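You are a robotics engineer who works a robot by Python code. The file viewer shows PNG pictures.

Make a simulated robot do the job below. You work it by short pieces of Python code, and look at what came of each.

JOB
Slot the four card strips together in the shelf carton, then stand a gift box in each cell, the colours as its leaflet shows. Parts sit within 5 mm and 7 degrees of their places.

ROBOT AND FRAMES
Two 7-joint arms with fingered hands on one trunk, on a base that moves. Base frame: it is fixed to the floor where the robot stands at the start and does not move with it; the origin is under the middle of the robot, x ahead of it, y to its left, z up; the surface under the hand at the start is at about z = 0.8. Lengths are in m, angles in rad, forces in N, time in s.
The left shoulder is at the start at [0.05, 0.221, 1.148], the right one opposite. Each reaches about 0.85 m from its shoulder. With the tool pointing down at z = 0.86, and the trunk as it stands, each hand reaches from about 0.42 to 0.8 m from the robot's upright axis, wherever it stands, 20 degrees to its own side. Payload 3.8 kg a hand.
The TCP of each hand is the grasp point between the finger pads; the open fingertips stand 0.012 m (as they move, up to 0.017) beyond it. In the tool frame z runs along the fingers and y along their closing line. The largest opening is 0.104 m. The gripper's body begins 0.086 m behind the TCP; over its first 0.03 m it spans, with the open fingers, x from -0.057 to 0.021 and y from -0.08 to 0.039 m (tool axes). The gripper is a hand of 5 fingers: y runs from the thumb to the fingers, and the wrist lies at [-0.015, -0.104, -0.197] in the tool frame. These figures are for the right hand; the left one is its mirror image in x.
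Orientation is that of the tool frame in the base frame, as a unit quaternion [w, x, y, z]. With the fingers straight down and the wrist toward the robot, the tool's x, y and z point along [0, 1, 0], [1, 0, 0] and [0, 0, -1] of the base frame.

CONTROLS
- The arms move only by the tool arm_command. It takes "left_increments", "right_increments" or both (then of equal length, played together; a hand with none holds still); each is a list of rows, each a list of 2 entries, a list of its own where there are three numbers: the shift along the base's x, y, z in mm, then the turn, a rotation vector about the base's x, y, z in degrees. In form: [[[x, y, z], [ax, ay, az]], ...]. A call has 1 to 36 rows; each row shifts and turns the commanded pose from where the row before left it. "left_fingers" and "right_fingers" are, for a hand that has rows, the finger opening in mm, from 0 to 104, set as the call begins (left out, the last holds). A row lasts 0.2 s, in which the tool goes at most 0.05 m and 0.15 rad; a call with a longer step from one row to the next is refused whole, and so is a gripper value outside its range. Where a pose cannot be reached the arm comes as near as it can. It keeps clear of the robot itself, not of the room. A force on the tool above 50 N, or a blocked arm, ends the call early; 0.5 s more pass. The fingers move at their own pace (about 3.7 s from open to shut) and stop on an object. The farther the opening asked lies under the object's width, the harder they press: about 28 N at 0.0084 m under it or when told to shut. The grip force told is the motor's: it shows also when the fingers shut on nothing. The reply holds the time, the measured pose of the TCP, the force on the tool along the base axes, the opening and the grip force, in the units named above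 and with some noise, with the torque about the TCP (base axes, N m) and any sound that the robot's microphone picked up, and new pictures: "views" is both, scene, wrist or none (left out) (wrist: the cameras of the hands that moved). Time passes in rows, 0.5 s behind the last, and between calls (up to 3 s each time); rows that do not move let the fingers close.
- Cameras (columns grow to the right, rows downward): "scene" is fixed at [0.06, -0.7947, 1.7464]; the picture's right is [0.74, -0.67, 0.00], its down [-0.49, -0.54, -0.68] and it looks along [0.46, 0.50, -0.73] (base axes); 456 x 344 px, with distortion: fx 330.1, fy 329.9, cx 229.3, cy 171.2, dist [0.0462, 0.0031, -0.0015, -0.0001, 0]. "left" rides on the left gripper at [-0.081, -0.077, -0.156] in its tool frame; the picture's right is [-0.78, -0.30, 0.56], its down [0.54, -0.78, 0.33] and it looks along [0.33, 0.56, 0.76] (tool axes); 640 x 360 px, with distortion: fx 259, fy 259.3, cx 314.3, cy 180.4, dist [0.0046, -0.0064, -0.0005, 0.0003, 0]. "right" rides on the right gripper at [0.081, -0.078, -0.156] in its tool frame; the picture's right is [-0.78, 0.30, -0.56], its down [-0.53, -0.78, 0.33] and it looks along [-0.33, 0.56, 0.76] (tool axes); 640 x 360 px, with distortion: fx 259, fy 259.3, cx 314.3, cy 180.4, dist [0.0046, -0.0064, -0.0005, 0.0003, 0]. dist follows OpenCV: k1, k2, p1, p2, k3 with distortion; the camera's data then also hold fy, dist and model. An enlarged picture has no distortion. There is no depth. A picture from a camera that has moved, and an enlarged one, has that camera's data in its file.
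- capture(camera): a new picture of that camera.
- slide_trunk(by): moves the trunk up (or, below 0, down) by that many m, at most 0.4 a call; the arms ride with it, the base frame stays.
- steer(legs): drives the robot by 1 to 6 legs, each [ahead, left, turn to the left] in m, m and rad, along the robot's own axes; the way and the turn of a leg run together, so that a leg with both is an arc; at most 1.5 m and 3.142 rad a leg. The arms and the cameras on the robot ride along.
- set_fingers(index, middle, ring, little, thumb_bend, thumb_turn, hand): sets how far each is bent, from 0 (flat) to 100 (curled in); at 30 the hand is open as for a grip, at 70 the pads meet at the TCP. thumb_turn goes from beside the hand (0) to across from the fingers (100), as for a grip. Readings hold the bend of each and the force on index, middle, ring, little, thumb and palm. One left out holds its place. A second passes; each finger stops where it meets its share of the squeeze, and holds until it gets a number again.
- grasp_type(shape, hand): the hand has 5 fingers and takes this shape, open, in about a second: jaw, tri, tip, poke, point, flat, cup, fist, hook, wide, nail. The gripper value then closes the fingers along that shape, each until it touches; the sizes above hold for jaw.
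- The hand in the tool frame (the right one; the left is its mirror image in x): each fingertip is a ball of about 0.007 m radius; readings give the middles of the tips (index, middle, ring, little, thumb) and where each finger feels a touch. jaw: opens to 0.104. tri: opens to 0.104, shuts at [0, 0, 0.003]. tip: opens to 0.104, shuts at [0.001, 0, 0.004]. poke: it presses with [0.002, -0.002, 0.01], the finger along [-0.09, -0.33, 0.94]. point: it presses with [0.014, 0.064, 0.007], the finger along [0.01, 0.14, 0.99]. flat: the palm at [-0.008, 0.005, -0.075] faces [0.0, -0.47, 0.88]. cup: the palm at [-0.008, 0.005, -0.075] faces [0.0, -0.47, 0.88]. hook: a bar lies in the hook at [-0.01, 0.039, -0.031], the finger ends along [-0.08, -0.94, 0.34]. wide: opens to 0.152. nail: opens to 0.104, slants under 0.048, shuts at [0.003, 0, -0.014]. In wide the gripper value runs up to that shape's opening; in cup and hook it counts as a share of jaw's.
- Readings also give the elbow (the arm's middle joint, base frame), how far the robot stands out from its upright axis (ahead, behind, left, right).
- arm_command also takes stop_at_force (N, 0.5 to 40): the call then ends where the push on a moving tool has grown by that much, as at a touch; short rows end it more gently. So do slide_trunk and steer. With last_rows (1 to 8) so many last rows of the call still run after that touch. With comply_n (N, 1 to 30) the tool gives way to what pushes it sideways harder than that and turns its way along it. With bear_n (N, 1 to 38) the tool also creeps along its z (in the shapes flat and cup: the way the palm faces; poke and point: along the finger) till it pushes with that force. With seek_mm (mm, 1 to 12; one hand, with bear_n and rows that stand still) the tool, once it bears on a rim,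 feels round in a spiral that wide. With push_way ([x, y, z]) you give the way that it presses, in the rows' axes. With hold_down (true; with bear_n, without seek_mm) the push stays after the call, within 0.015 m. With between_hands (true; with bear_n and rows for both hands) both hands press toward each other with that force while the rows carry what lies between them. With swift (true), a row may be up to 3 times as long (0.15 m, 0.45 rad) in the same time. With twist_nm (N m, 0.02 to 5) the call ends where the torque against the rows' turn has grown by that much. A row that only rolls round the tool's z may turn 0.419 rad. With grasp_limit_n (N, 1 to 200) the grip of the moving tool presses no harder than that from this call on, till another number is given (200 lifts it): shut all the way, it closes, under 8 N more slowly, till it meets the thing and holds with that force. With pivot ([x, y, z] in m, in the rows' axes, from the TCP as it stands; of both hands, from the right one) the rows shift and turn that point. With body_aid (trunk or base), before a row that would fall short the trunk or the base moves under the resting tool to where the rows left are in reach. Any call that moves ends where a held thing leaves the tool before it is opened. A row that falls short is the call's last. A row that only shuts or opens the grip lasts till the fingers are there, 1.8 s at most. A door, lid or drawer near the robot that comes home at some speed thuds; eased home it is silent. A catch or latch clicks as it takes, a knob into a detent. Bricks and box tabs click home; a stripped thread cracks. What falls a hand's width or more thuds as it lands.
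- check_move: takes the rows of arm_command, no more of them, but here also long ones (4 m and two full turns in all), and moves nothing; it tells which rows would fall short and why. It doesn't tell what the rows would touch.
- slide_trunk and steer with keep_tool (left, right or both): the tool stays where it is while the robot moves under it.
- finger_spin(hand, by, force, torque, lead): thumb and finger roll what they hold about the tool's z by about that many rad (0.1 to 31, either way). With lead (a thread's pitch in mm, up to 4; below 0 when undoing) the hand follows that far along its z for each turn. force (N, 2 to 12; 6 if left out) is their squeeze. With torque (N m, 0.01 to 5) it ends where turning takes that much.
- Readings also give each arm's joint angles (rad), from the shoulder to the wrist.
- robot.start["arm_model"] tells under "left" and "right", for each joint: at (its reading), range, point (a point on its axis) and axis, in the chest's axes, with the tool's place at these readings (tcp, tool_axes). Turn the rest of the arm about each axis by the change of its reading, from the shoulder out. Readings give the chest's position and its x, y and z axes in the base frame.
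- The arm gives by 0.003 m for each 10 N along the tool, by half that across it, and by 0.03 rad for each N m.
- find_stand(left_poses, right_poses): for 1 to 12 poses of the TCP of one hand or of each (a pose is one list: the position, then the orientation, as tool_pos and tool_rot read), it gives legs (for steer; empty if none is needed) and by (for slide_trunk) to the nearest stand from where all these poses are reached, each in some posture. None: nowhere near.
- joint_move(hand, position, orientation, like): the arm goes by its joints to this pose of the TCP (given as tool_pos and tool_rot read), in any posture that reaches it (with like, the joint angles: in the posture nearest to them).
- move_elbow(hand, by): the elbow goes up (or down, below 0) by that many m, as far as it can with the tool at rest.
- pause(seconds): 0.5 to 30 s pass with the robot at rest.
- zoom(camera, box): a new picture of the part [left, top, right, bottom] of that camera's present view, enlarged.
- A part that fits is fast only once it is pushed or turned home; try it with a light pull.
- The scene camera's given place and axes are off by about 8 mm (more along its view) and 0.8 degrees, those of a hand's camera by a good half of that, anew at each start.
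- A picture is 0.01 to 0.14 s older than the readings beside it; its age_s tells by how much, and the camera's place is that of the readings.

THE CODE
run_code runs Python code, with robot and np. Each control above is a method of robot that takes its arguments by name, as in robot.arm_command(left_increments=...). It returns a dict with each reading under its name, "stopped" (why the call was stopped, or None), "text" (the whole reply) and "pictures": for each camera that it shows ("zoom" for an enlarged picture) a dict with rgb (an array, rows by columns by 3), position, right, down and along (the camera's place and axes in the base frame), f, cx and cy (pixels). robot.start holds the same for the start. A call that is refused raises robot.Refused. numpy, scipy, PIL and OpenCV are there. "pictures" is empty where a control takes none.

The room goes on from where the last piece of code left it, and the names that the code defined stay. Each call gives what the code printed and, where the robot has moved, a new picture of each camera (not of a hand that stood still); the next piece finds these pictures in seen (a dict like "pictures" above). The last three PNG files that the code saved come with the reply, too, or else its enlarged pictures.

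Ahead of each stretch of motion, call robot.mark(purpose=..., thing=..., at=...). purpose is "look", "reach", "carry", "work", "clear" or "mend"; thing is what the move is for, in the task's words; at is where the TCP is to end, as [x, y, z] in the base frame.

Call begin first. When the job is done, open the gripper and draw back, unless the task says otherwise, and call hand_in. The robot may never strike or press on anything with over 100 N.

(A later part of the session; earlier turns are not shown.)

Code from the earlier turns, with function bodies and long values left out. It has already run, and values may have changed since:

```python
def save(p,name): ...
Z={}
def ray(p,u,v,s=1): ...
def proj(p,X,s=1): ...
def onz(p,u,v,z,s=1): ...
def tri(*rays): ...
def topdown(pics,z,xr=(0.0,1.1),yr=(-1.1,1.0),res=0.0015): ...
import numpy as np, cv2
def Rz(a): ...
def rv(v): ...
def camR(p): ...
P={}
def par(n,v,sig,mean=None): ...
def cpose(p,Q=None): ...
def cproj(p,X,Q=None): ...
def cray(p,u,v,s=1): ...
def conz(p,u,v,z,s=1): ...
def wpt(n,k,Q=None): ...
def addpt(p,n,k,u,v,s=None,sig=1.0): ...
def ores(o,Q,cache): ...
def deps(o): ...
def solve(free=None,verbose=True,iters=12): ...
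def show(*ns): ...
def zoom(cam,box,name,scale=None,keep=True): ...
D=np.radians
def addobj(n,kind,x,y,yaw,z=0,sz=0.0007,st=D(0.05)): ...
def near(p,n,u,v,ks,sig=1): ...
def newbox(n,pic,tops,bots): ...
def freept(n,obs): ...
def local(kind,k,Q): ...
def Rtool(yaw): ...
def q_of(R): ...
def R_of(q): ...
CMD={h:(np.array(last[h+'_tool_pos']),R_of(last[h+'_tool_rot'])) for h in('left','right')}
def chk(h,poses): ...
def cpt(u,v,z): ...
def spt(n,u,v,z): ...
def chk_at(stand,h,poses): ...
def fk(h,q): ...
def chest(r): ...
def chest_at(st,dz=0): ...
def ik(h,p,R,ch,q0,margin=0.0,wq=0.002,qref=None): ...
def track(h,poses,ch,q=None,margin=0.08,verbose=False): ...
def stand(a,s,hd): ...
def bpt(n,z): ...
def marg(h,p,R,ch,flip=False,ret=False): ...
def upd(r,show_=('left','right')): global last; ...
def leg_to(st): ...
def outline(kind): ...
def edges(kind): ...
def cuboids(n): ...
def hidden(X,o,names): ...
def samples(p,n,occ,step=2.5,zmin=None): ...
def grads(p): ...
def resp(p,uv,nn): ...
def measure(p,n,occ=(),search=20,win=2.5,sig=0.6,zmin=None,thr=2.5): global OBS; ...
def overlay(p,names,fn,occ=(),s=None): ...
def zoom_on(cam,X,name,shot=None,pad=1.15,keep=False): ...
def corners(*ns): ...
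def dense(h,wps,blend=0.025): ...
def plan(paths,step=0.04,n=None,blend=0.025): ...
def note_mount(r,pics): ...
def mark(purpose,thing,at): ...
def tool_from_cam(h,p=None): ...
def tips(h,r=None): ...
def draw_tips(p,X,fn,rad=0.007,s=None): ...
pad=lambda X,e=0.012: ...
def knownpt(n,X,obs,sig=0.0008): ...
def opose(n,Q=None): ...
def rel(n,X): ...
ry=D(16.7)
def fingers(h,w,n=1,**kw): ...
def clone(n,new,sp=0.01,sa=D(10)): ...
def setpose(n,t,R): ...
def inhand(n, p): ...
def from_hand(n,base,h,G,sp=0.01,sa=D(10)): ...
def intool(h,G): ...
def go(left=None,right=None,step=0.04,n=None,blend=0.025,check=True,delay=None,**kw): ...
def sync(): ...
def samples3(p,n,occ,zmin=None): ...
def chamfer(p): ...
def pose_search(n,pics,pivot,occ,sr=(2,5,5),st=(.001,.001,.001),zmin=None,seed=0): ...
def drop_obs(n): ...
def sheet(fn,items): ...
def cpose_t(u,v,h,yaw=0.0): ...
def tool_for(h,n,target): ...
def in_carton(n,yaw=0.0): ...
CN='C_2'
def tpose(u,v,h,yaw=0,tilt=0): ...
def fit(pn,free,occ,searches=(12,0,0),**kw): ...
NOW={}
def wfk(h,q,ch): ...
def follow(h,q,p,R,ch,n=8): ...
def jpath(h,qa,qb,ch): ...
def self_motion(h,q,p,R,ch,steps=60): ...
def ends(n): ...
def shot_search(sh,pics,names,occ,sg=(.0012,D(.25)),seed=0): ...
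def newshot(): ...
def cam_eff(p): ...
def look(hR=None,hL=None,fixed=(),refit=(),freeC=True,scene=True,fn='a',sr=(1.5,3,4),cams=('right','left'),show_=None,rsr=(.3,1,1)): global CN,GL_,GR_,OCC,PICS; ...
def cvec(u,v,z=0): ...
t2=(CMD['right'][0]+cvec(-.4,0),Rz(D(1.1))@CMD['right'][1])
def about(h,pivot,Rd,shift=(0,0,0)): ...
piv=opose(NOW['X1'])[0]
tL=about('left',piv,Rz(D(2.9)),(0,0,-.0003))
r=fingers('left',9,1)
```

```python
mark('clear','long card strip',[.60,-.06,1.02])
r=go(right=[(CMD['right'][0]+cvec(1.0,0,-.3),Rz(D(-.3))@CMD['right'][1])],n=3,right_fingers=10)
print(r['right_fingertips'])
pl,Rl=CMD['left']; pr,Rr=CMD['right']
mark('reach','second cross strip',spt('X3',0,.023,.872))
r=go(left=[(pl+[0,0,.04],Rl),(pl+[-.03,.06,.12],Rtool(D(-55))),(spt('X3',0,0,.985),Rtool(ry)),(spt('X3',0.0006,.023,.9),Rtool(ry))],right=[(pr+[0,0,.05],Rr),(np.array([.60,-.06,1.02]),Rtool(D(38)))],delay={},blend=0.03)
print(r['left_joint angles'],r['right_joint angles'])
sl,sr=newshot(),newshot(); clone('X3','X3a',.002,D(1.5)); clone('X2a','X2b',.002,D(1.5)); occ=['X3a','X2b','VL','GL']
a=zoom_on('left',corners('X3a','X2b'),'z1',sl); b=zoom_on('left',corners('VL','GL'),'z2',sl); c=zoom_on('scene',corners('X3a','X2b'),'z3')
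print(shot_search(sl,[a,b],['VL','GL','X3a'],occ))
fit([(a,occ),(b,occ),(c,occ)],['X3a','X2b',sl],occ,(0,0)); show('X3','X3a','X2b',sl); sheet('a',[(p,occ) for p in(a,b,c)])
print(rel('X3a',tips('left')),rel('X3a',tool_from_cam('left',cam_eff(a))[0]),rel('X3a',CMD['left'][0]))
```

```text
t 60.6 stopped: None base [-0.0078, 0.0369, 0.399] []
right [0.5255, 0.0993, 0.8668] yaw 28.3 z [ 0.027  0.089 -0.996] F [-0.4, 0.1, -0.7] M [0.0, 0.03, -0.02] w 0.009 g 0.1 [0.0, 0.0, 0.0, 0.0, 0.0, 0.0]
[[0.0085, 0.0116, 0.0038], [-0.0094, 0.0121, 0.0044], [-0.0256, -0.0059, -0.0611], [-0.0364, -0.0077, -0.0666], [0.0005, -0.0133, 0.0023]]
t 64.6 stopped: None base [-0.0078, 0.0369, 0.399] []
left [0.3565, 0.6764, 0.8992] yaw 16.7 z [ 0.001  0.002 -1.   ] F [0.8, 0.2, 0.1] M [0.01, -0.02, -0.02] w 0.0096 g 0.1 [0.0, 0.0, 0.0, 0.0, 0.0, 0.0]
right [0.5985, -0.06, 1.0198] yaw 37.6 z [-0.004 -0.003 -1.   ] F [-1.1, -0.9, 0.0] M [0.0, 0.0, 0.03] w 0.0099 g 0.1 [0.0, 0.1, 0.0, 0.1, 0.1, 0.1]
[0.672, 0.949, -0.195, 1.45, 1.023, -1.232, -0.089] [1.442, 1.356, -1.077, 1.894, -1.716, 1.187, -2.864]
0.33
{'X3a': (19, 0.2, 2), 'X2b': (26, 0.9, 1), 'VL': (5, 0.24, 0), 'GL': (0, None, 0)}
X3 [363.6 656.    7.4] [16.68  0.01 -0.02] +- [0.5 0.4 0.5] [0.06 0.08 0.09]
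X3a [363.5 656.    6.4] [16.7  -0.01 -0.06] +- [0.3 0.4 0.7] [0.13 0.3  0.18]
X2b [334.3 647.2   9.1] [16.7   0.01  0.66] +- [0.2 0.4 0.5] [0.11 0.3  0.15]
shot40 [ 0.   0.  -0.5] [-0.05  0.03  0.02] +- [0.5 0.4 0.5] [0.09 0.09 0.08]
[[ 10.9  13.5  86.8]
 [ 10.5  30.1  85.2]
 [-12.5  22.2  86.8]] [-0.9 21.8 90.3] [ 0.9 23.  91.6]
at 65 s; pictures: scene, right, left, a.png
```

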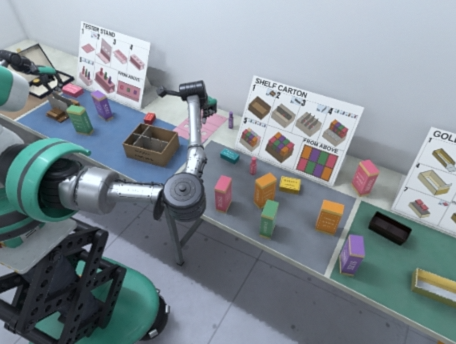

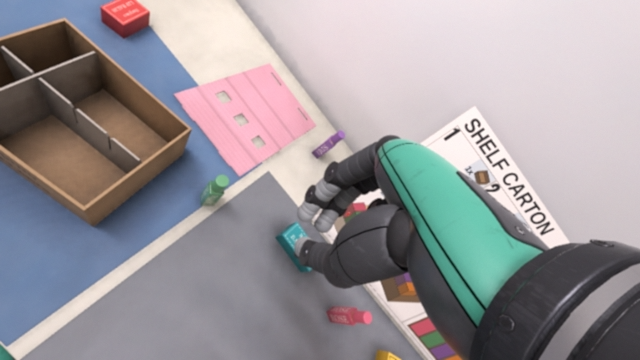

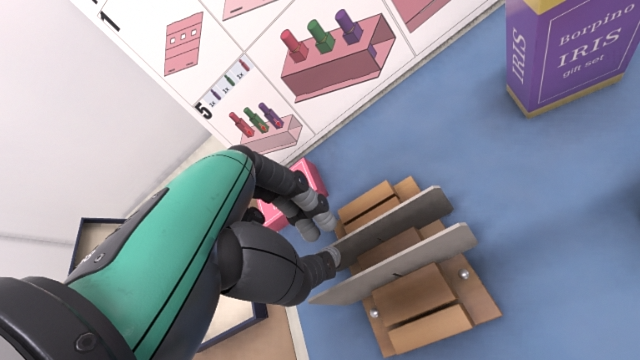

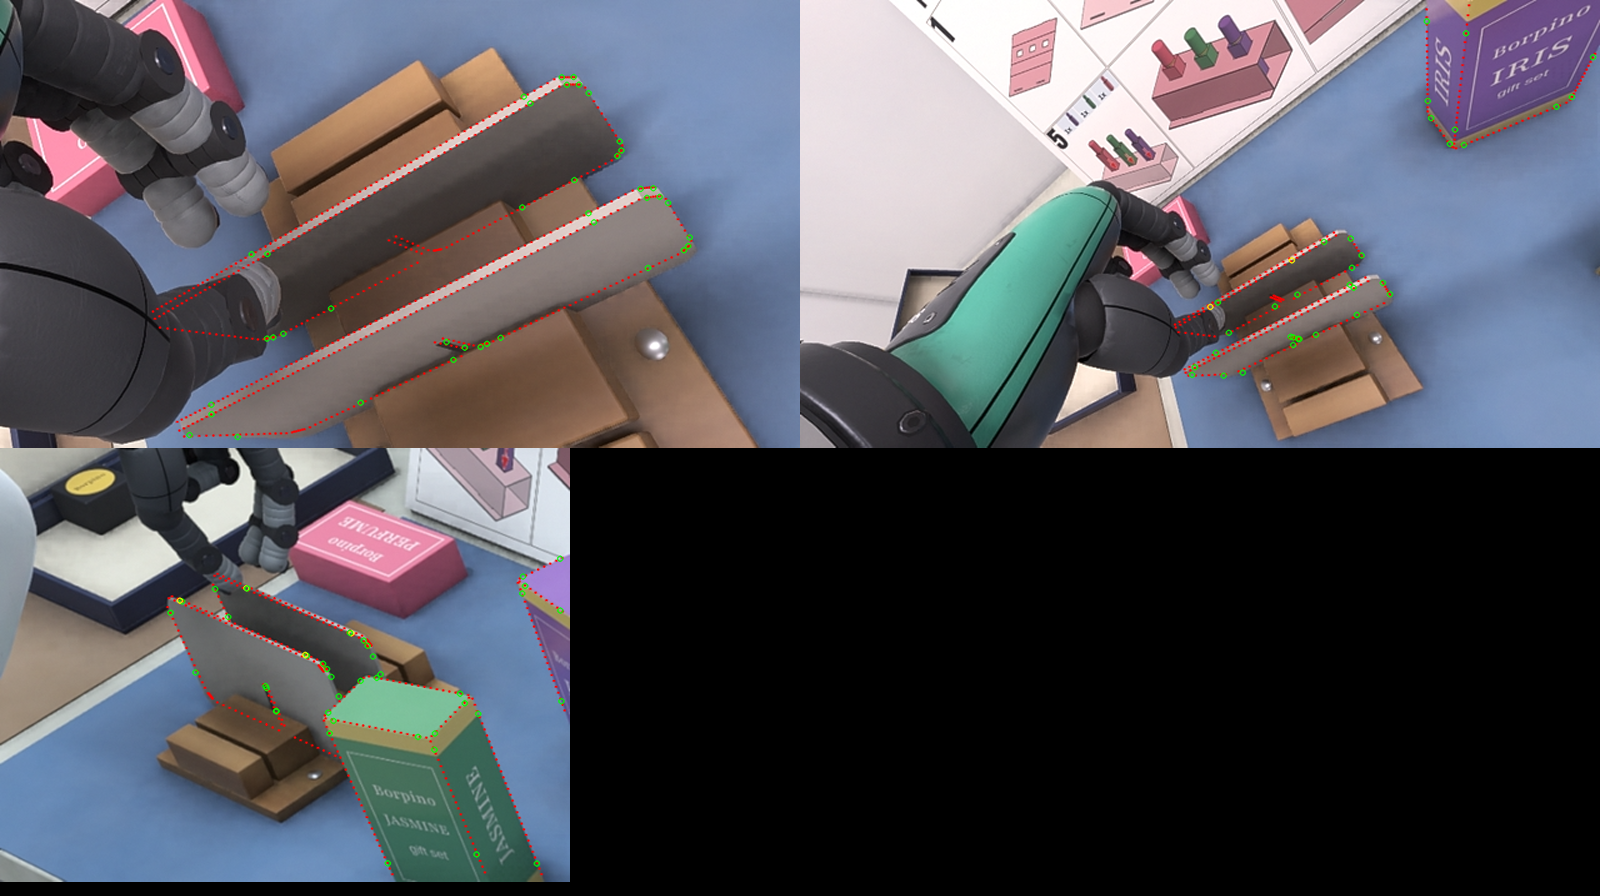

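```python
def rvec(u,v,z=0): return Rz(ry)@np.array([u,v,z])/1000
def fetch_strip(tgt,v,name,thing):
    mark('reach',thing,tgt)
    r=go(left=[(tgt,Rtool(ry))],n=4)
    assert r['stopped'] is None and max(r['left_finger forces'])<1.5, r.get('left_touch')
    r=fingers('left',0,1,grasp_limit_n=20); assert r['left_finger forces'][4]>10
    from_hand('tmp','X1','left',GL0); tL=tool_for('left','tmp',tpose(0,v,.079,-90)); tE=tool_for('left','tmp',tpose(0,v,0,-90))
    mark('carry',thing,tE[0])
    r=go(left=[(tgt+[0,0,.035],Rtool(ry))],n=3)
    r=go(left=[(tgt+[0,0,.155],Rtool(ry)),(tL[0]+cvec(0,50,80),Rz(D(8))@tL[1]),tL],blend=0.04); print(r['left_joint angles'],r['left_fingertips'])
GL0=inhand('X1_7',cam_eff(Z['l7']))
fetch_strip(CMD['left'][0]+rvec(1.0,1.0,-27.2),0,'X3','second cross strip')
GL_=GL0; NOW['X3']='X3'
look(None,'X3',refit=['L','X1'],show_=[0,2,3,4],sr=(1,2,3)); ends(NOW['L']); ends(NOW['X3'])
```

```text
t 65.7 stopped: None base [-0.0078, 0.0369, 0.399] []
left [0.3582, 0.6764, 0.8724] yaw 16.7 z [-0.     0.003 -1.   ] F [0.1, 0.4, 0.6] M [0.0, -0.01, 0.02] w 0.0096 g 0.0 [0.0, 0.1, 0.1, 0.1, 0.1, 0.0]
t 66.6 stopped: None base [-0.0078, 0.0369, 0.399] []
left [0.3582, 0.6764, 0.8727] yaw 16.7 z [-0.     0.003 -1.   ] F [0.9, -0.1, 0.6] M [0.0, 0.0, -0.04] w 0.0012 g 19.6 [5.0, 5.5, 0.0, 0.1, 10.2, 0.0]
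[[-0.0083, 0.0056, 0.004], [0.0092, 0.0052, 0.0031], [0.0245, -0.0074, -0.057], [0.0364, -0.0077, -0.064], [-0.0001, -0.0073, 0.0025]]
t 67.7 stopped: None base [-0.0078, 0.0369, 0.399] []
left [0.3575, 0.678, 0.9085] yaw 16.7 z [-0.     0.003 -1.   ] F [0.7, 0.0, 0.5] M [-0.02, 0.04, 0.0] w 0.0013 g 20.0 [9.7, 8.0, 0.0, 0.0, 17.9, 0.1]
t 72.0 stopped: None base [-0.0078, 0.0369, 0.399] []
left [0.5187, 0.1634, 0.9465] yaw -66.8 z [ 0.02  -0.057 -0.998] F [0.2, 0.0, -0.2] M [-0.02, 0.0, 0.03] w 0.0001 g 19.3 [10.1, 9.1, 0.1, 0.0, 19.0, 0.0]
[1.211, 0.119, -0.819, 1.258, 1.309, -1.435, -0.705] [[-0.0099, 0.0049, 0.004], [0.0122, 0.0044, 0.0029], [0.0259, -0.004, -0.0659], [0.0375, -0.0046, -0.071], [-0.0003, -0.0058, 0.0019]]
search [0.4, 0.23, 0.18, 0.32, 0.15, 0.19]
{'X3_13': (44, 0.37, 1), 'L_13': (51, 0.3, 3), 'X1_13': (20, 0.31, 1), 'C_13': (46, 0.37, 1)}
left in hand (array([ -7.4, -18.4, -62.4]), array([2.24, 7.45, 3.94]))
X3_13 bottom uvh [ 3.4  6.3 78. ] top [  0.9   1.8 147.7] turn about u,v,z [ 3.72 -2.07 -0.03]
L_13 bottom uvh [0.2 0.2 0.2] top [ 0.2  0.1 70. ] turn about u,v,z [ 0.12  0.03 -0.64]
X1_13 bottom uvh [ 0.3 41.2  0.1] top [ 0.2 42.  70. ] turn about u,v,z [-0.62 -0.1  -0.11]
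C_13 [499.7 152.9  -0.2] [27.22 -0.   -0.  ] +- [0.2 0.2 0.1] [0.08 0.02 0.02]
[array([ 0. , -0.9, -0.2]), array([ 0.8, -1.1,  0.1])]
[[1.1, 78.5, 0.3], [1.1, 82.1, 64.2], [-0.7, -78.1, -0.0], [-0.7, -81.9, 63.9]]
[[64.3, 6.2, 80.2], [65.7, 2.1, 144.0], [-57.5, 6.4, 75.8], [-63.4, 2.3, 139.4]]
at 72 s; pictures: scene, left, a.png
```

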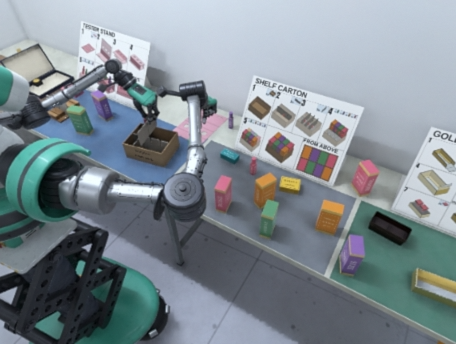

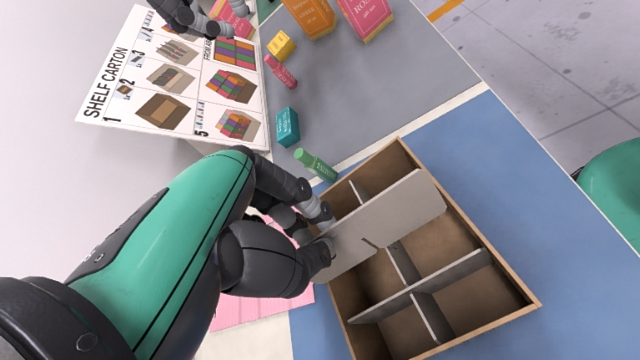

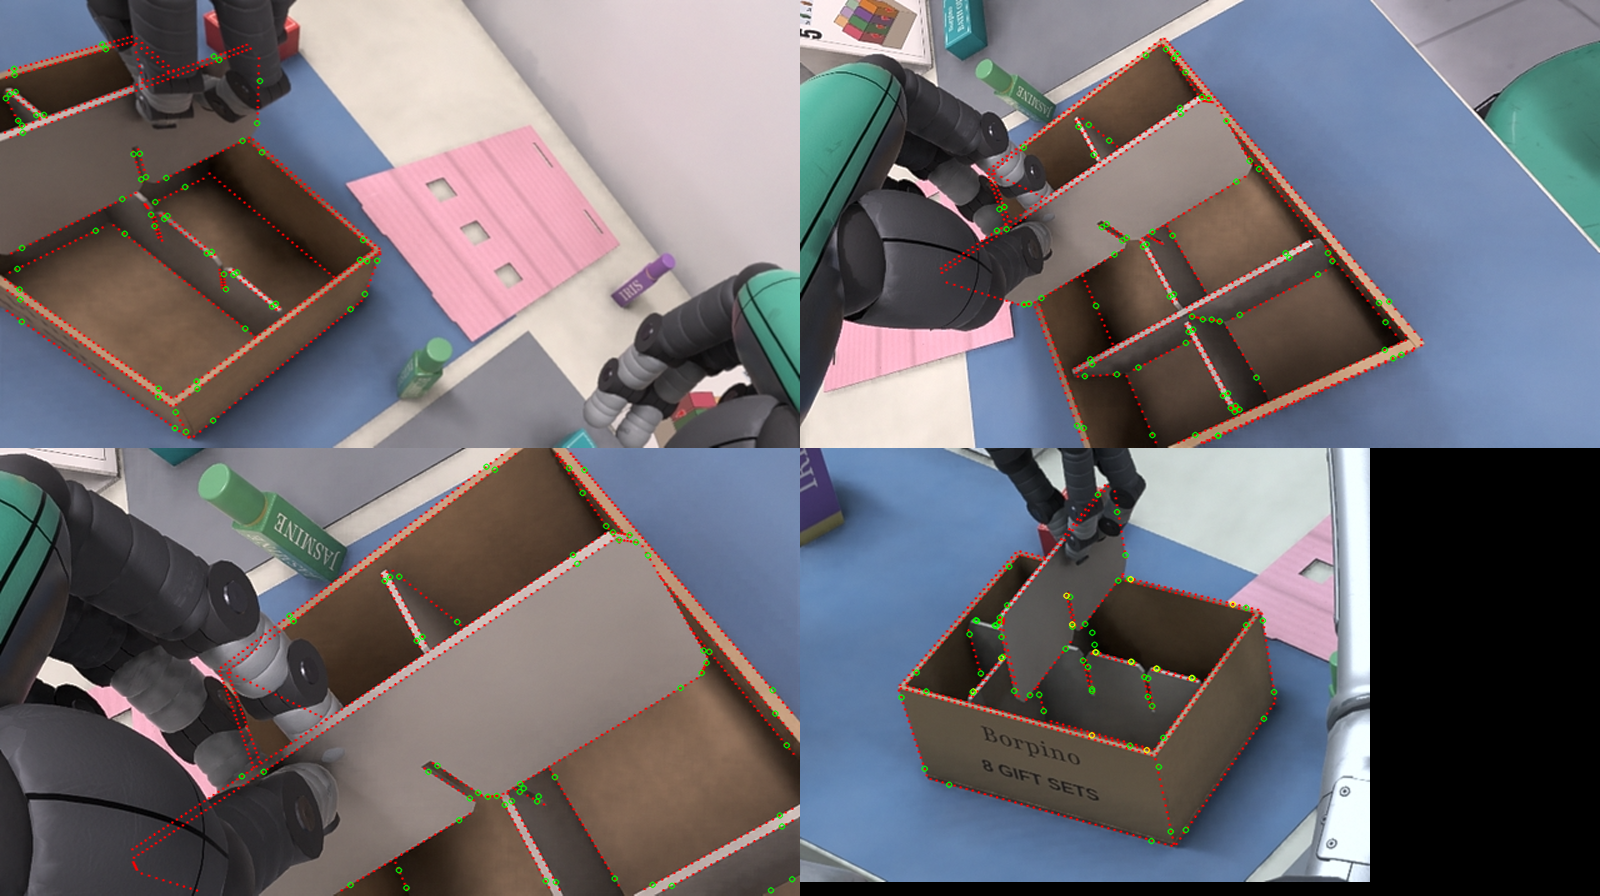

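```python
tL=tool_for('left',NOW['X3'],tpose(0.0001,.0001,.074,-90))
r=go(left=[tL],n=4); print(r['left_fingertips'])
look(None,'X3',refit=['L','X1'],show_=[0,3],sr=(1,2,3)); ends(NOW['X3'])
```

```text
t 73.3 stopped: None base [-0.0078, 0.0369, 0.399] []
left [0.519, 0.1597, 0.942] yaw -66.5 z [ 0.024 -0.136 -0.99 ] F [0.1, 1.4, -0.9] M [-0.03, 0.0, 0.01] w 0.0001 g 20.0 [10.0, 8.5, 0.0, 0.1, 18.5, 0.0]
[[-0.0082, 0.0061, 0.0032], [0.0101, 0.004, 0.0032], [0.0259, -0.004, -0.0659], [0.0375, -0.0046, -0.071], [-0.0008, -0.0062, 0.0015]]
search [0.37, 0.23, 0.22, 0.29, 0.1, 0.03]
{'X3_14': (48, 0.34, 1), 'L_14': (51, 0.25, 4), 'X1_14': (11, 0.39, 0), 'C_14': (53, 0.33, 0)}
left in hand (array([ -6.1, -19.7, -62.3]), array([1.99, 6.75, 5.94]))
X3_14 bottom uvh [-1.2 -1.4 74.4] top [ -0.9  -0.4 144.3] turn about u,v,z [-0.86  0.21  2.01]
L_14 bottom uvh [0.1 0.2 0.2] top [ 0.2  0.1 70.1] turn about u,v,z [ 0.05  0.07 -0.63]
X1_14 bottom uvh [ 0.3 41.2  0.6] top [ 0.6 42.  70.5] turn about u,v,z [-0.67  0.25 -0.2 ]
C_14 [499.6 152.5  -0.2] [27.17  0.   -0.  ] +- [0.1 0.2 0.1] [0.07 0.02 0.02]
[array([ 0.1, -0.8, -0.5]), array([-0.2, -0.6, -0.2])]
[[59.7, 0.7, 74.2], [63.6, 1.8, 138.0], [-62.0, -3.5, 74.6], [-65.5, -2.7, 138.5]]
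at 73 s; pictures: scene, left, a.png
```

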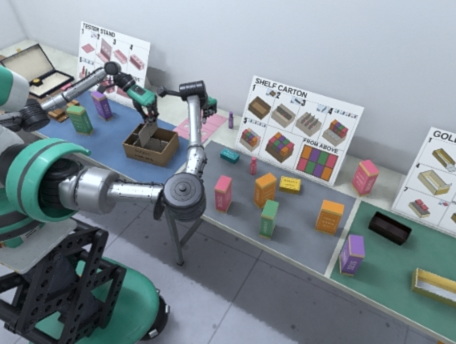

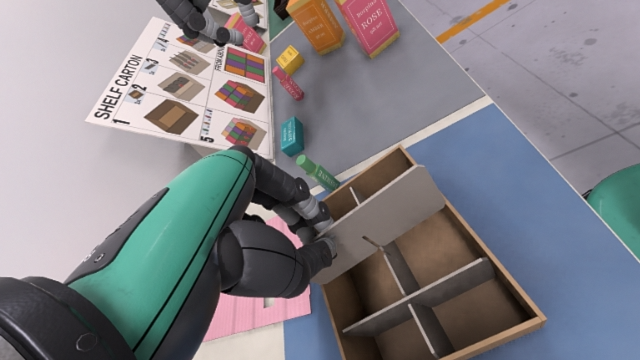

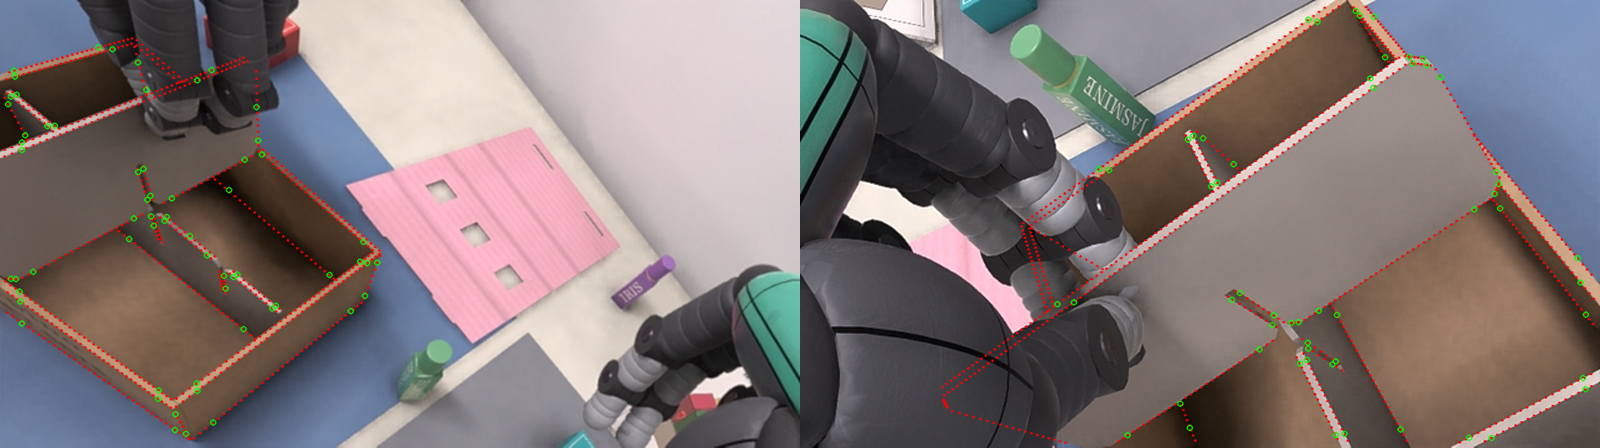

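```python
mark('work','second cross strip',tool_for('left',NOW['X3'],tpose(0,0,0,-90))[0])
tL=tool_for('left',NOW['X3'],tpose(0.0,.0001,.0725,-90)); tL2=tool_for('left',NOW['X3'],tpose(0.0,.0001,.0675,-90))
r=go(left=[tL,tL2],n=4,blend=.001); print(r['left_fingertips'])
look(None,'X3',refit=['L','X1'],show_=[0,3],sr=(1,2,3)); ends(NOW['X3'])
```

```text
t 74.6 stopped: None base [-0.0078, 0.0369, 0.399] []
left [0.5194, 0.161, 0.9353] yaw -68.7 z [ 0.019 -0.122 -0.992] F [0.2, -0.3, 0.2] M [0.0, 0.01, 0.02] w 0.0001 g 19.8 [9.6, 9.7, 0.0, 0.0, 19.3, 0.1]
[[-0.0082, 0.0061, 0.0032], [0.0078, 0.0055, 0.0034], [0.0259, -0.004, -0.0659], [0.0375, -0.0046, -0.071], [0.0, -0.0061, 0.0022]]
search [0.37, 0.23, 0.23, 0.34, 0.12, 0.03]
{'X3_15': (47, 0.32, 0), 'L_15': (55, 0.27, 4), 'X1_15': (12, 0.32, 0), 'C_15': (51, 0.37, 0)}
left in hand (array([ -6.2, -20.3, -62.2]), array([1.15, 6.51, 4.33]))
X3_15 bottom uvh [-0.4 -0.5 67.4] top [  0.4  -0.  137.2] turn about u,v,z [-0.36  0.71 -1.63]
L_15 bottom uvh [0.1 0.1 0.3] top [ 0.2  0.1 70.1] turn about u,v,z [ 0.05  0.05 -0.65]
X1_15 bottom uvh [ 0.3 41.3  0.6] top [ 0.7 42.  70.5] turn about u,v,z [-0.59  0.33 -0.22]
C_15 [499.5 152.5  -0.2] [27.18  0.   -0.  ] +- [0.1 0.2 0.1] [0.07 0.02 0.02]
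[array([ 0.1, -0.8, -0.4]), array([-0.2, -0.7,  0.8])]
[[60.5, -2.2, 66.6], [64.9, -1.9, 130.5], [-61.3, 1.3, 68.1], [-64.2, 1.8, 132.0]]
at 75 s; pictures: scene, left, a.png
```

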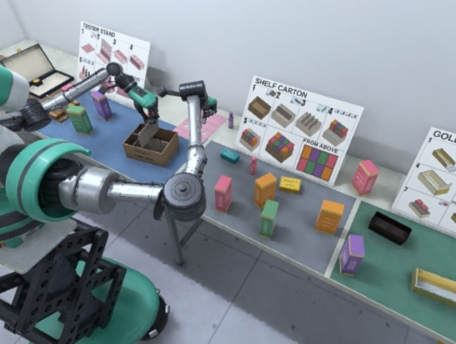

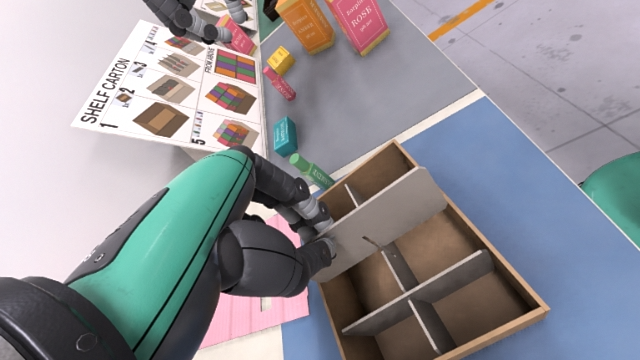

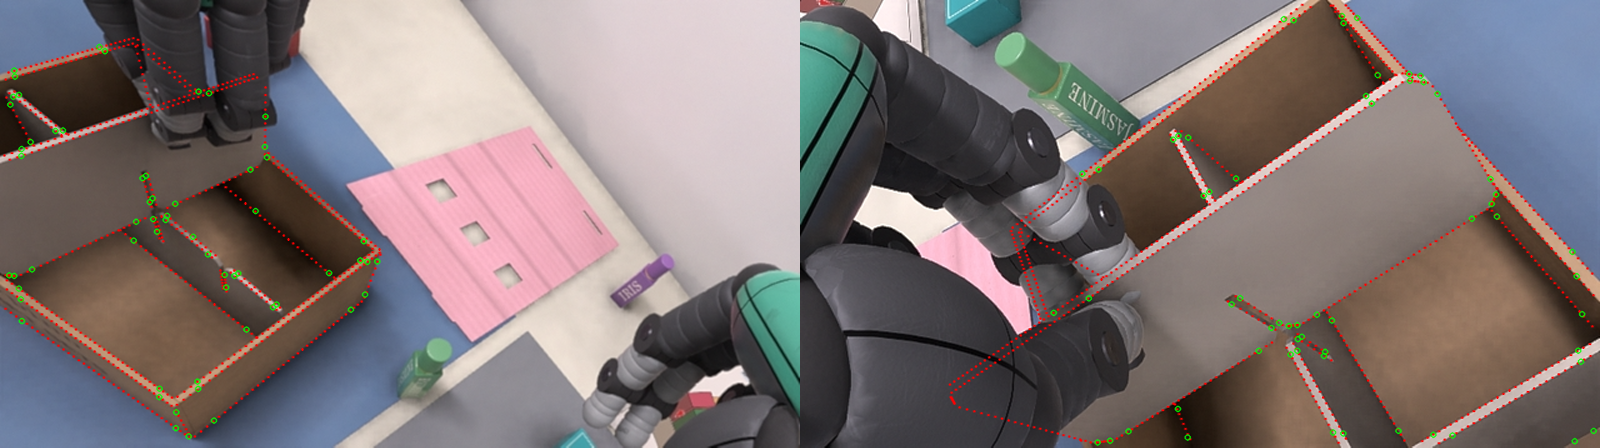

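```python
tL=tool_for('left',NOW['X3'],tpose(0.0,.0001,.0655,-90.8)); tL2=tool_for('left',NOW['X3'],tpose(0.0,.0001,.041,-90))
r=go(left=[tL],n=2); r=go(left=[tL2],n=8,stop_at_force=3); print(r['left_fingertips'])
look(None,'X3',refit=['L','X1'],show_=[0,3],sr=(1,2,3)); ends(NOW['X3'])
```

```text
t 75.5 stopped: None base [-0.0078, 0.0369, 0.399] []
left [0.519, 0.162, 0.9335] yaw -67.8 z [ 0.027 -0.105 -0.994] F [0.4, -0.1, -0.1] M [-0.02, -0.02, 0.01] w 0.0001 g 20.2 [9.4, 9.5, 0.0, 0.0, 18.9, 0.0]
t 77.6 stopped: None base [-0.0078, 0.0369, 0.399] []
left [0.519, 0.1612, 0.9089] yaw -67.3 z [ 0.027 -0.105 -0.994] F [-0.2, 0.3, 0.0] M [-0.02, 0.01, -0.01] w 0.0001 g 20.0 [9.1, 9.1, 0.0, 0.0, 18.2, 0.0]
[[-0.0059, 0.0051, 0.0038], [0.0115, 0.0051, 0.0031], [0.0259, -0.004, -0.0659], [0.0375, -0.0046, -0.071], [0.001, -0.0058, 0.0025]]
search [0.44, 0.24, 0.25, 0.35, 0.12, 0.21]
{'X3_16': (41, 0.51, 0), 'L_16': (60, 0.27, 2), 'X1_16': (17, 0.35, 0), 'C_16': (57, 0.4, 0)}
left in hand (array([ -7.7, -19.2, -62.4]), array([1.7 , 6.02, 1.1 ]))
X3_16 bottom uvh [-0.6  1.8 41.1] top [ -1.4   2.2 111. ] turn about u,v,z [-0.25 -0.7  -3.82]
L_16 bottom uvh [ 0.1  0.3 -0. ] top [-0.6 -0.1 69.8] turn about u,v,z [ 0.26 -0.55 -0.55]
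X1_16 bottom uvh [ 0.4 41.3  0. ] top [ 0.3 41.8 69.9] turn about u,v,z [-0.42 -0.13 -0.05]
C_16 [501.1 153.4  -0.2] [27.53 -0.   -0.  ] +- [0.1 0.2 0.1] [0.06 0.02 0.02]
[array([ 0.2, -0.9, -0.4]), array([ 1. , -0.9, -0.1])]
[[60.2, -2.2, 41.8], [63.1, -2.2, 105.8], [-61.4, 5.9, 40.3], [-65.8, 6.4, 104.2]]
at 78 s; pictures: scene, left, a.png
```

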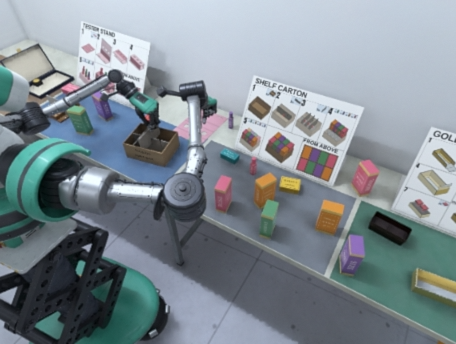

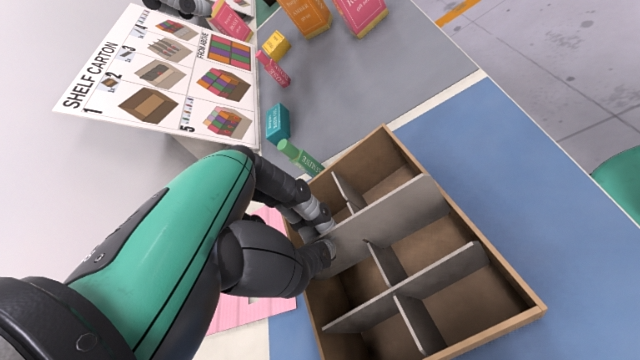

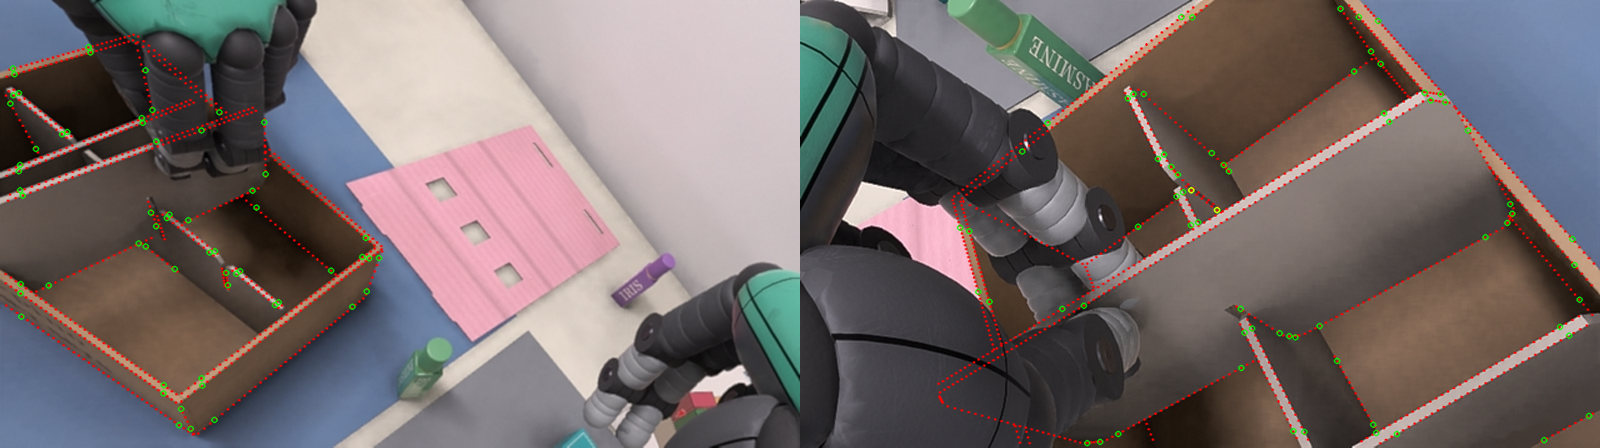

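```python
tL=tool_for('left',NOW['X3'],tpose(-.0002,.0004,.038,-91.5))
r=go(left=[tL],n=3); print(r['left_fingertips'])
look(None,'X3',refit=['L','X1'],show_=[0,3],sr=(1,2,3)); ends(NOW['X3'])
```

```text
t 78.9 stopped: None base [-0.0078, 0.0369, 0.399] []
left [0.5204, 0.1608, 0.9063] yaw -64.7 z [ 0.018 -0.107 -0.994] F [-0.2, 0.2, 0.6] M [0.01, -0.01, 0.0] w 0.0001 g 20.2 [9.1, 10.5, 0.1, 0.0, 19.4, 0.1]
[[-0.0088, 0.0046, 0.0028], [0.0115, 0.0051, 0.0031], [0.0259, -0.004, -0.0659], [0.0375, -0.0046, -0.071], [0.001, -0.0061, 0.0022]]
search [0.42, 0.24, 0.33, 0.34, 0.1, 0.24]
{'X3_17': (39, 0.29, 0), 'L_17': (61, 0.26, 2), 'X1_17': (15, 0.33, 0), 'C_17': (56, 0.41, 1)}
left in hand (array([ -8.8, -17.9, -62.3]), array([ 1.68,  6.06, -2.54]))
X3_17 bottom uvh [-0.3  1.4 38. ] top [ -0.5   1.2 107.9] turn about u,v,z [ 0.12 -0.14 -5.11]
L_17 bottom uvh [-0.3  0.4  0. ] top [-0.1  0.2 69.9] turn about u,v,z [ 0.14  0.18 -0.79]
X1_17 bottom uvh [ 0.7 41.4 -0. ] top [ 0.6 42.2 69.8] turn about u,v,z [-0.65 -0.11 -0.13]
C_17 [502.1 154.1  -0.2] [27.8 -0.   0. ] +- [0.1 0.2 0.1] [0.06 0.02 0.02]
[array([-0. , -0.8, -0.4]), array([ 0. , -0.8, -0.3])]
[[60.4, -4.1, 38.1], [63.9, -4.5, 102.0], [-61.0, 6.8, 37.8], [-64.8, 7.0, 101.7]]
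at 79 s; pictures: scene, left, a.png
```

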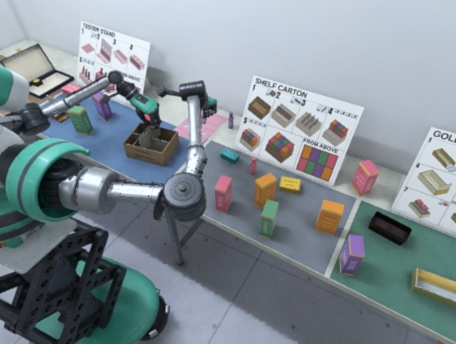

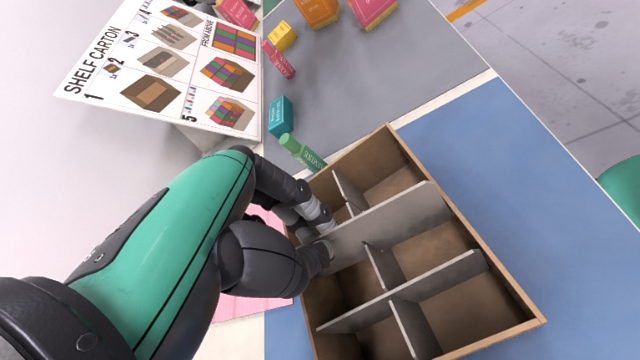

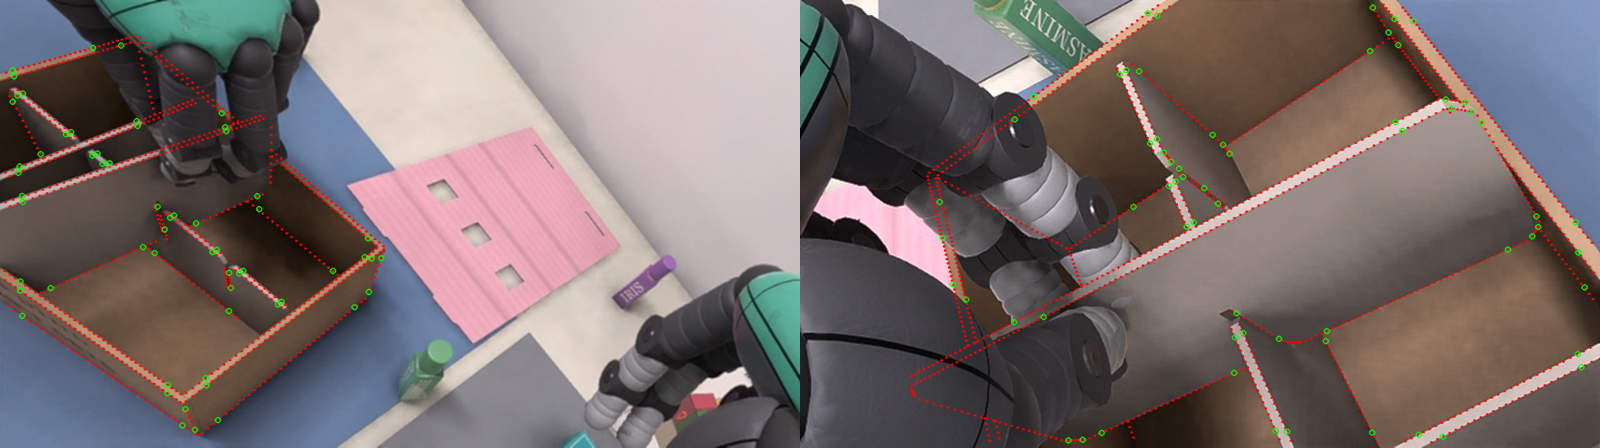

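```python
p,R=CMD['left']
r=go(left=[(p+cvec(0,-.9,-3),R),(p+cvec(0,-.9,-37.7),R)],n=14,blend=.001,stop_at_force=4); print(r['left_fingertips'])
look(None,'X3',refit=['L','X1'],show_=[0,3],sr=(1,2,4)); ends(NOW['X3'])
```

```text
t 82.3 stopped: None base [-0.0077, 0.0369, 0.399] []
left [0.5211, 0.1608, 0.8682] yaw -64.7 z [ 0.019 -0.104 -0.994] F [-0.1, -0.3, 0.3] M [-0.01, -0.03, -0.02] w 0.0001 g 20.6 [10.5, 7.8, 0.0, 0.0, 18.3, 0.2]
[[-0.0067, 0.0074, 0.004], [0.0093, 0.004, 0.003], [0.0259, -0.004, -0.0659], [0.0375, -0.0046, -0.071], [-0.0028, -0.0042, 0.003]]
search [0.44, 0.25, 0.45, 0.49, 0.12, 0.22]
{'X3_18': (25, 0.54, 0), 'L_18': (63, 0.31, 0), 'X1_18': (19, 0.34, 0), 'C_18': (54, 0.44, 1)}
left in hand (array([ -2.5, -20.8, -62.8]), array([ 2.04,  5.61, 11.09]))
X3_18 bottom uvh [-1.3 -0.8  0.3] top [-1.1 -0.6 70.2] turn about u,v,z [-0.17  0.19  8.64]
L_18 bottom uvh [-1.2 -0.8 -0.1] top [-1.1 -0.8 69.7] turn about u,v,z [ 0.03  0.12 -1.54]
X1_18 bottom uvh [ 0.  41.3 -0.1] top [ 0.  41.3 69.8] turn about u,v,z [ 0.01 -0.   -0.09]
C_18 [502.6 148.7  -0.2] [27.71  0.    0.01] +- [0.1 0.2 0.1] [0.06 0.02 0.02]
[array([-0.3, -0.6, -0.7]), array([-0.1, -0.3,  0.2])]
[[58.9, 8.3, 0.1], [62.7, 9.1, 63.9], [-61.5, -10.0, 0.5], [-65.0, -10.3, 64.4]]
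at 82 s; pictures: scene, left, a.png
```

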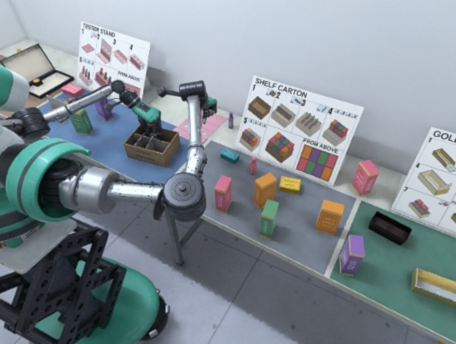

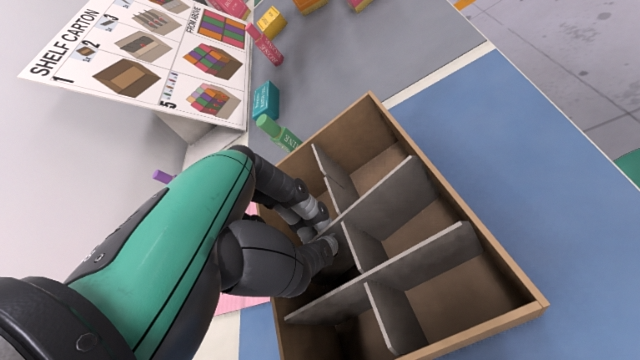

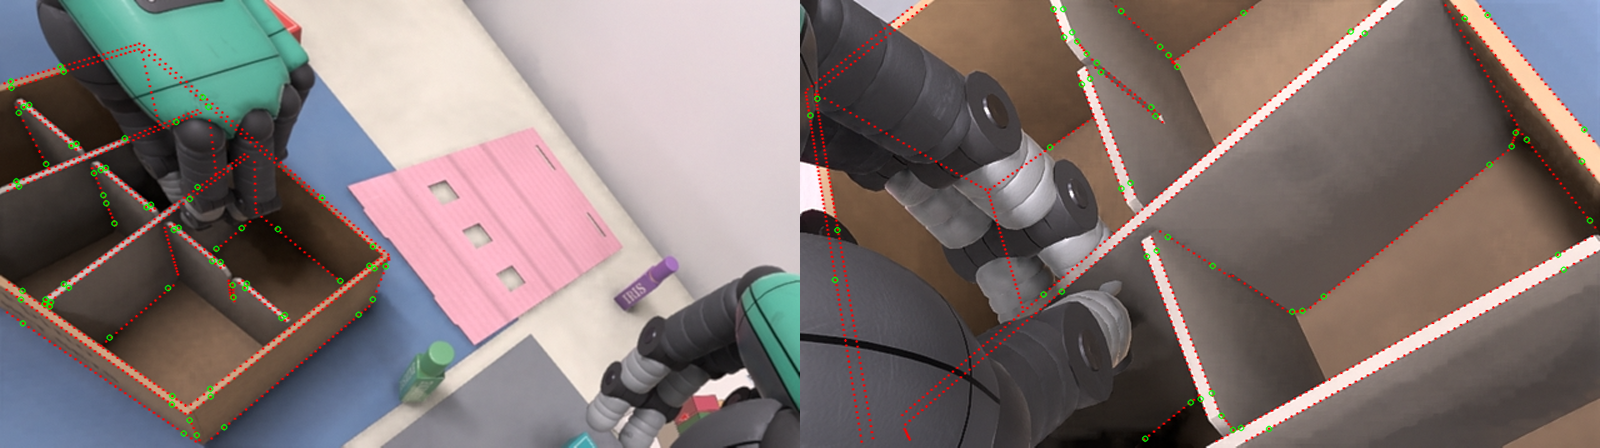

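```python
piv=opose(NOW['X3'])[0]; tL=about('left',piv,Rz(D(-4)),cvec(1.4,-1.2,0))
r=go(left=[tL],n=2); print(r['left_fingertips'])
r=fingers('left',9,1)
NOW['X3']=clone(NOW['X3'],'X3s'); P['X3s'][3]-=D(7)
look(None,None,refit=['X3','L','X1'],show_=[0,1],rsr=(.5,.7,3.5)); ends(NOW['X3']); print(rel(CN,tips('left')))
```

```text
t 83.3 stopped: None base [-0.0078, 0.0369, 0.399] []
left [0.524, 0.1572, 0.8681] yaw -68.9 z [ 0.012 -0.107 -0.994] F [-0.1, 0.3, -0.6] M [0.01, -0.01, 0.03] w 0.0001 g 20.3 [9.9, 11.0, 0.1, 0.1, 20.3, 0.1]
[[-0.0063, 0.0052, 0.0043], [0.0075, 0.0047, 0.0027], [0.0259, -0.004, -0.0659], [0.0375, -0.0046, -0.071], [-0.0007, -0.006, 0.0022]]
t 84.9 stopped: None base [-0.0078, 0.0369, 0.399] []
left [0.5235, 0.1593, 0.8675] yaw -68.9 z [ 0.012 -0.107 -0.994] F [-0.6, 0.2, 0.4] M [-0.01, 0.0, 0.0] w 0.0102 g 0.0 [0.1, 0.0, 0.1, 0.0, 0.0, 0.0]
[[-0.0096, 0.0107, 0.0038], [0.008, 0.0112, 0.003], [0.0251, -0.0071, -0.0575], [0.0356, -0.0082, -0.0624], [-0.0005, -0.0125, 0.0032]]
search [0.39, 0.26, 0.28, 0.33, 0.11, 0.31]
{'X3_19': (18, 0.53, 0), 'L_19': (30, 0.23, 0), 'X1_19': (14, 0.48, 0), 'C_19': (35, 0.34, 0)}
X3_19 bottom uvh [-0.1 -0.4  0.1] top [-0.   0.5 69.9] turn about u,v,z [-0.72  0.05 -2.  ]
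L_19 bottom uvh [0.2 0.7 0. ] top [ 0.3  0.5 69.9] turn about u,v,z [ 0.17  0.15 -1.47]
X1_19 bottom uvh [ 0.7 41.3  0.1] top [ 0.8 42.6 69.9] turn about u,v,z [-1.11  0.11 -0.17]
C_19 [502.4 149.6  -0.2] [27.57 -0.    0.  ] +- [0.1 0.2 0.1] [0.07 0.02 0.02]
[array([-0. , -0.3, -0.5]), array([-0.2, -1. ,  0. ])]
[[60.8, -2.5, 0.0], [64.5, -1.8, 63.9], [-61.0, 1.8, 0.1], [-64.6, 2.7, 64.0]]
[[ 11.9 -10.7  63.4]
 [ 29.3 -13.2  63.7]
 [ 23.5  11.2  61.3]]
at 85 s; pictures: scene, left, a.png
```

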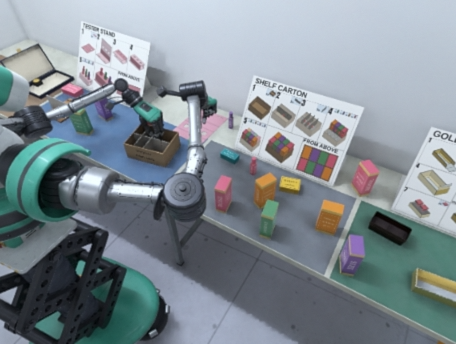

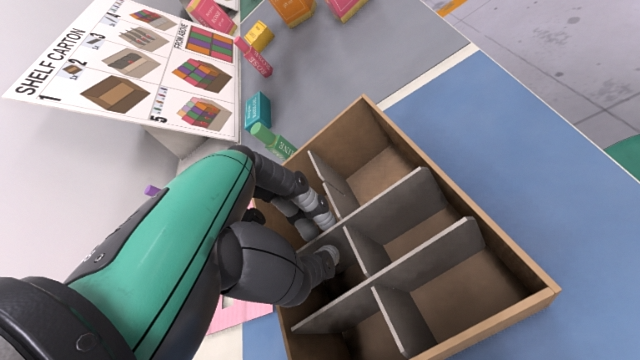

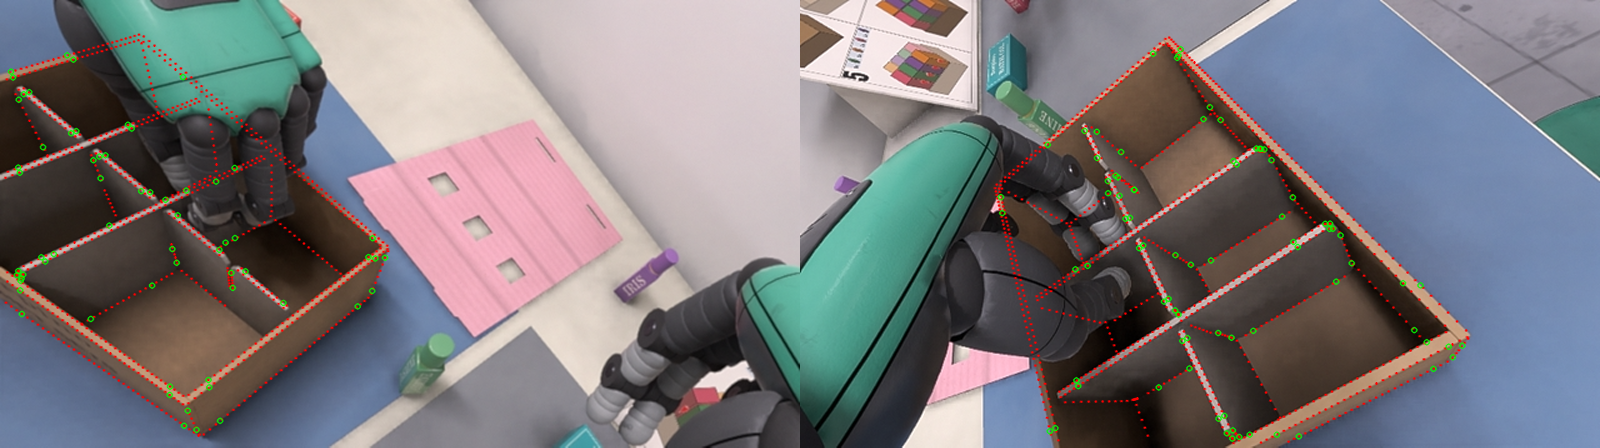

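```python
p,R=CMD['left']; mark('work','second cross strip',p+cvec(16,4))
r=go(left=[(p+cvec(13,1.5),Rz(D(9))@R),(p+cvec(16,3.6),Rz(D(10))@R)],n=4,blend=.003)
look(None,None,refit=['X3','L','X1'],show_=[0,1],rsr=(.5,.7,1.5)); ends(NOW['X3']); print(rel(CN,tips('left')))
TL=tips('left'); draw_tips(zoom_on('left',pad(TL,.02),'f',PICS[1]['shot']),TL,'b')
```

```text
t 86.0 stopped: None base [-0.0078, 0.0369, 0.399] []
left [0.5345, 0.1691, 0.8671] yaw -58.9 z [ 0.03  -0.11  -0.994] F [0.0, -0.1, -0.6] M [-0.01, 0.01, 0.01] w 0.0103 g 0.0 [0.1, 0.0, 0.1, 0.0, 0.0, 0.0]
search [0.31, 0.25, 0.24, 0.24, 0.12, 0.19]
{'X3_20': (15, 0.41, 0), 'L_20': (42, 0.39, 3), 'X1_20': (13, 0.31, 0), 'C_20': (36, 0.32, 0)}
X3_20 bottom uvh [ 0.1 -0.5  0.1] top [-0.   1.1 70. ] turn about u,v,z [-1.31 -0.08 -1.85]
L_20 bottom uvh [-0.4  0.7  0.3] top [-0.3  0.5 70.2] turn about u,v,z [ 0.17  0.05 -1.53]
X1_20 bottom uvh [ 0.7 41.2  0.1] top [ 0.7 43.  70. ] turn about u,v,z [-1.44  0.05 -0.19]
C_20 [502.4 149.5  -0.2] [27.56  0.    0.  ] +- [0.1 0.2 0.1] [0.07 0.02 0.02]
[array([ 0.1, -0.3, -0.5]), array([-0.3, -0.6, -0.1])]
[[60.9, -2.5, 0.2], [64.5, -1.1, 64.1], [-60.8, 1.5, 0.0], [-64.6, 3.0, 63.9]]
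[[ 29.5  -9.8  63. ]
 [ 47.5 -10.5  64.1]
 [ 37.1  13.9  60.8]]
at 86 s; pictures: scene, left, a.png, b.png
```

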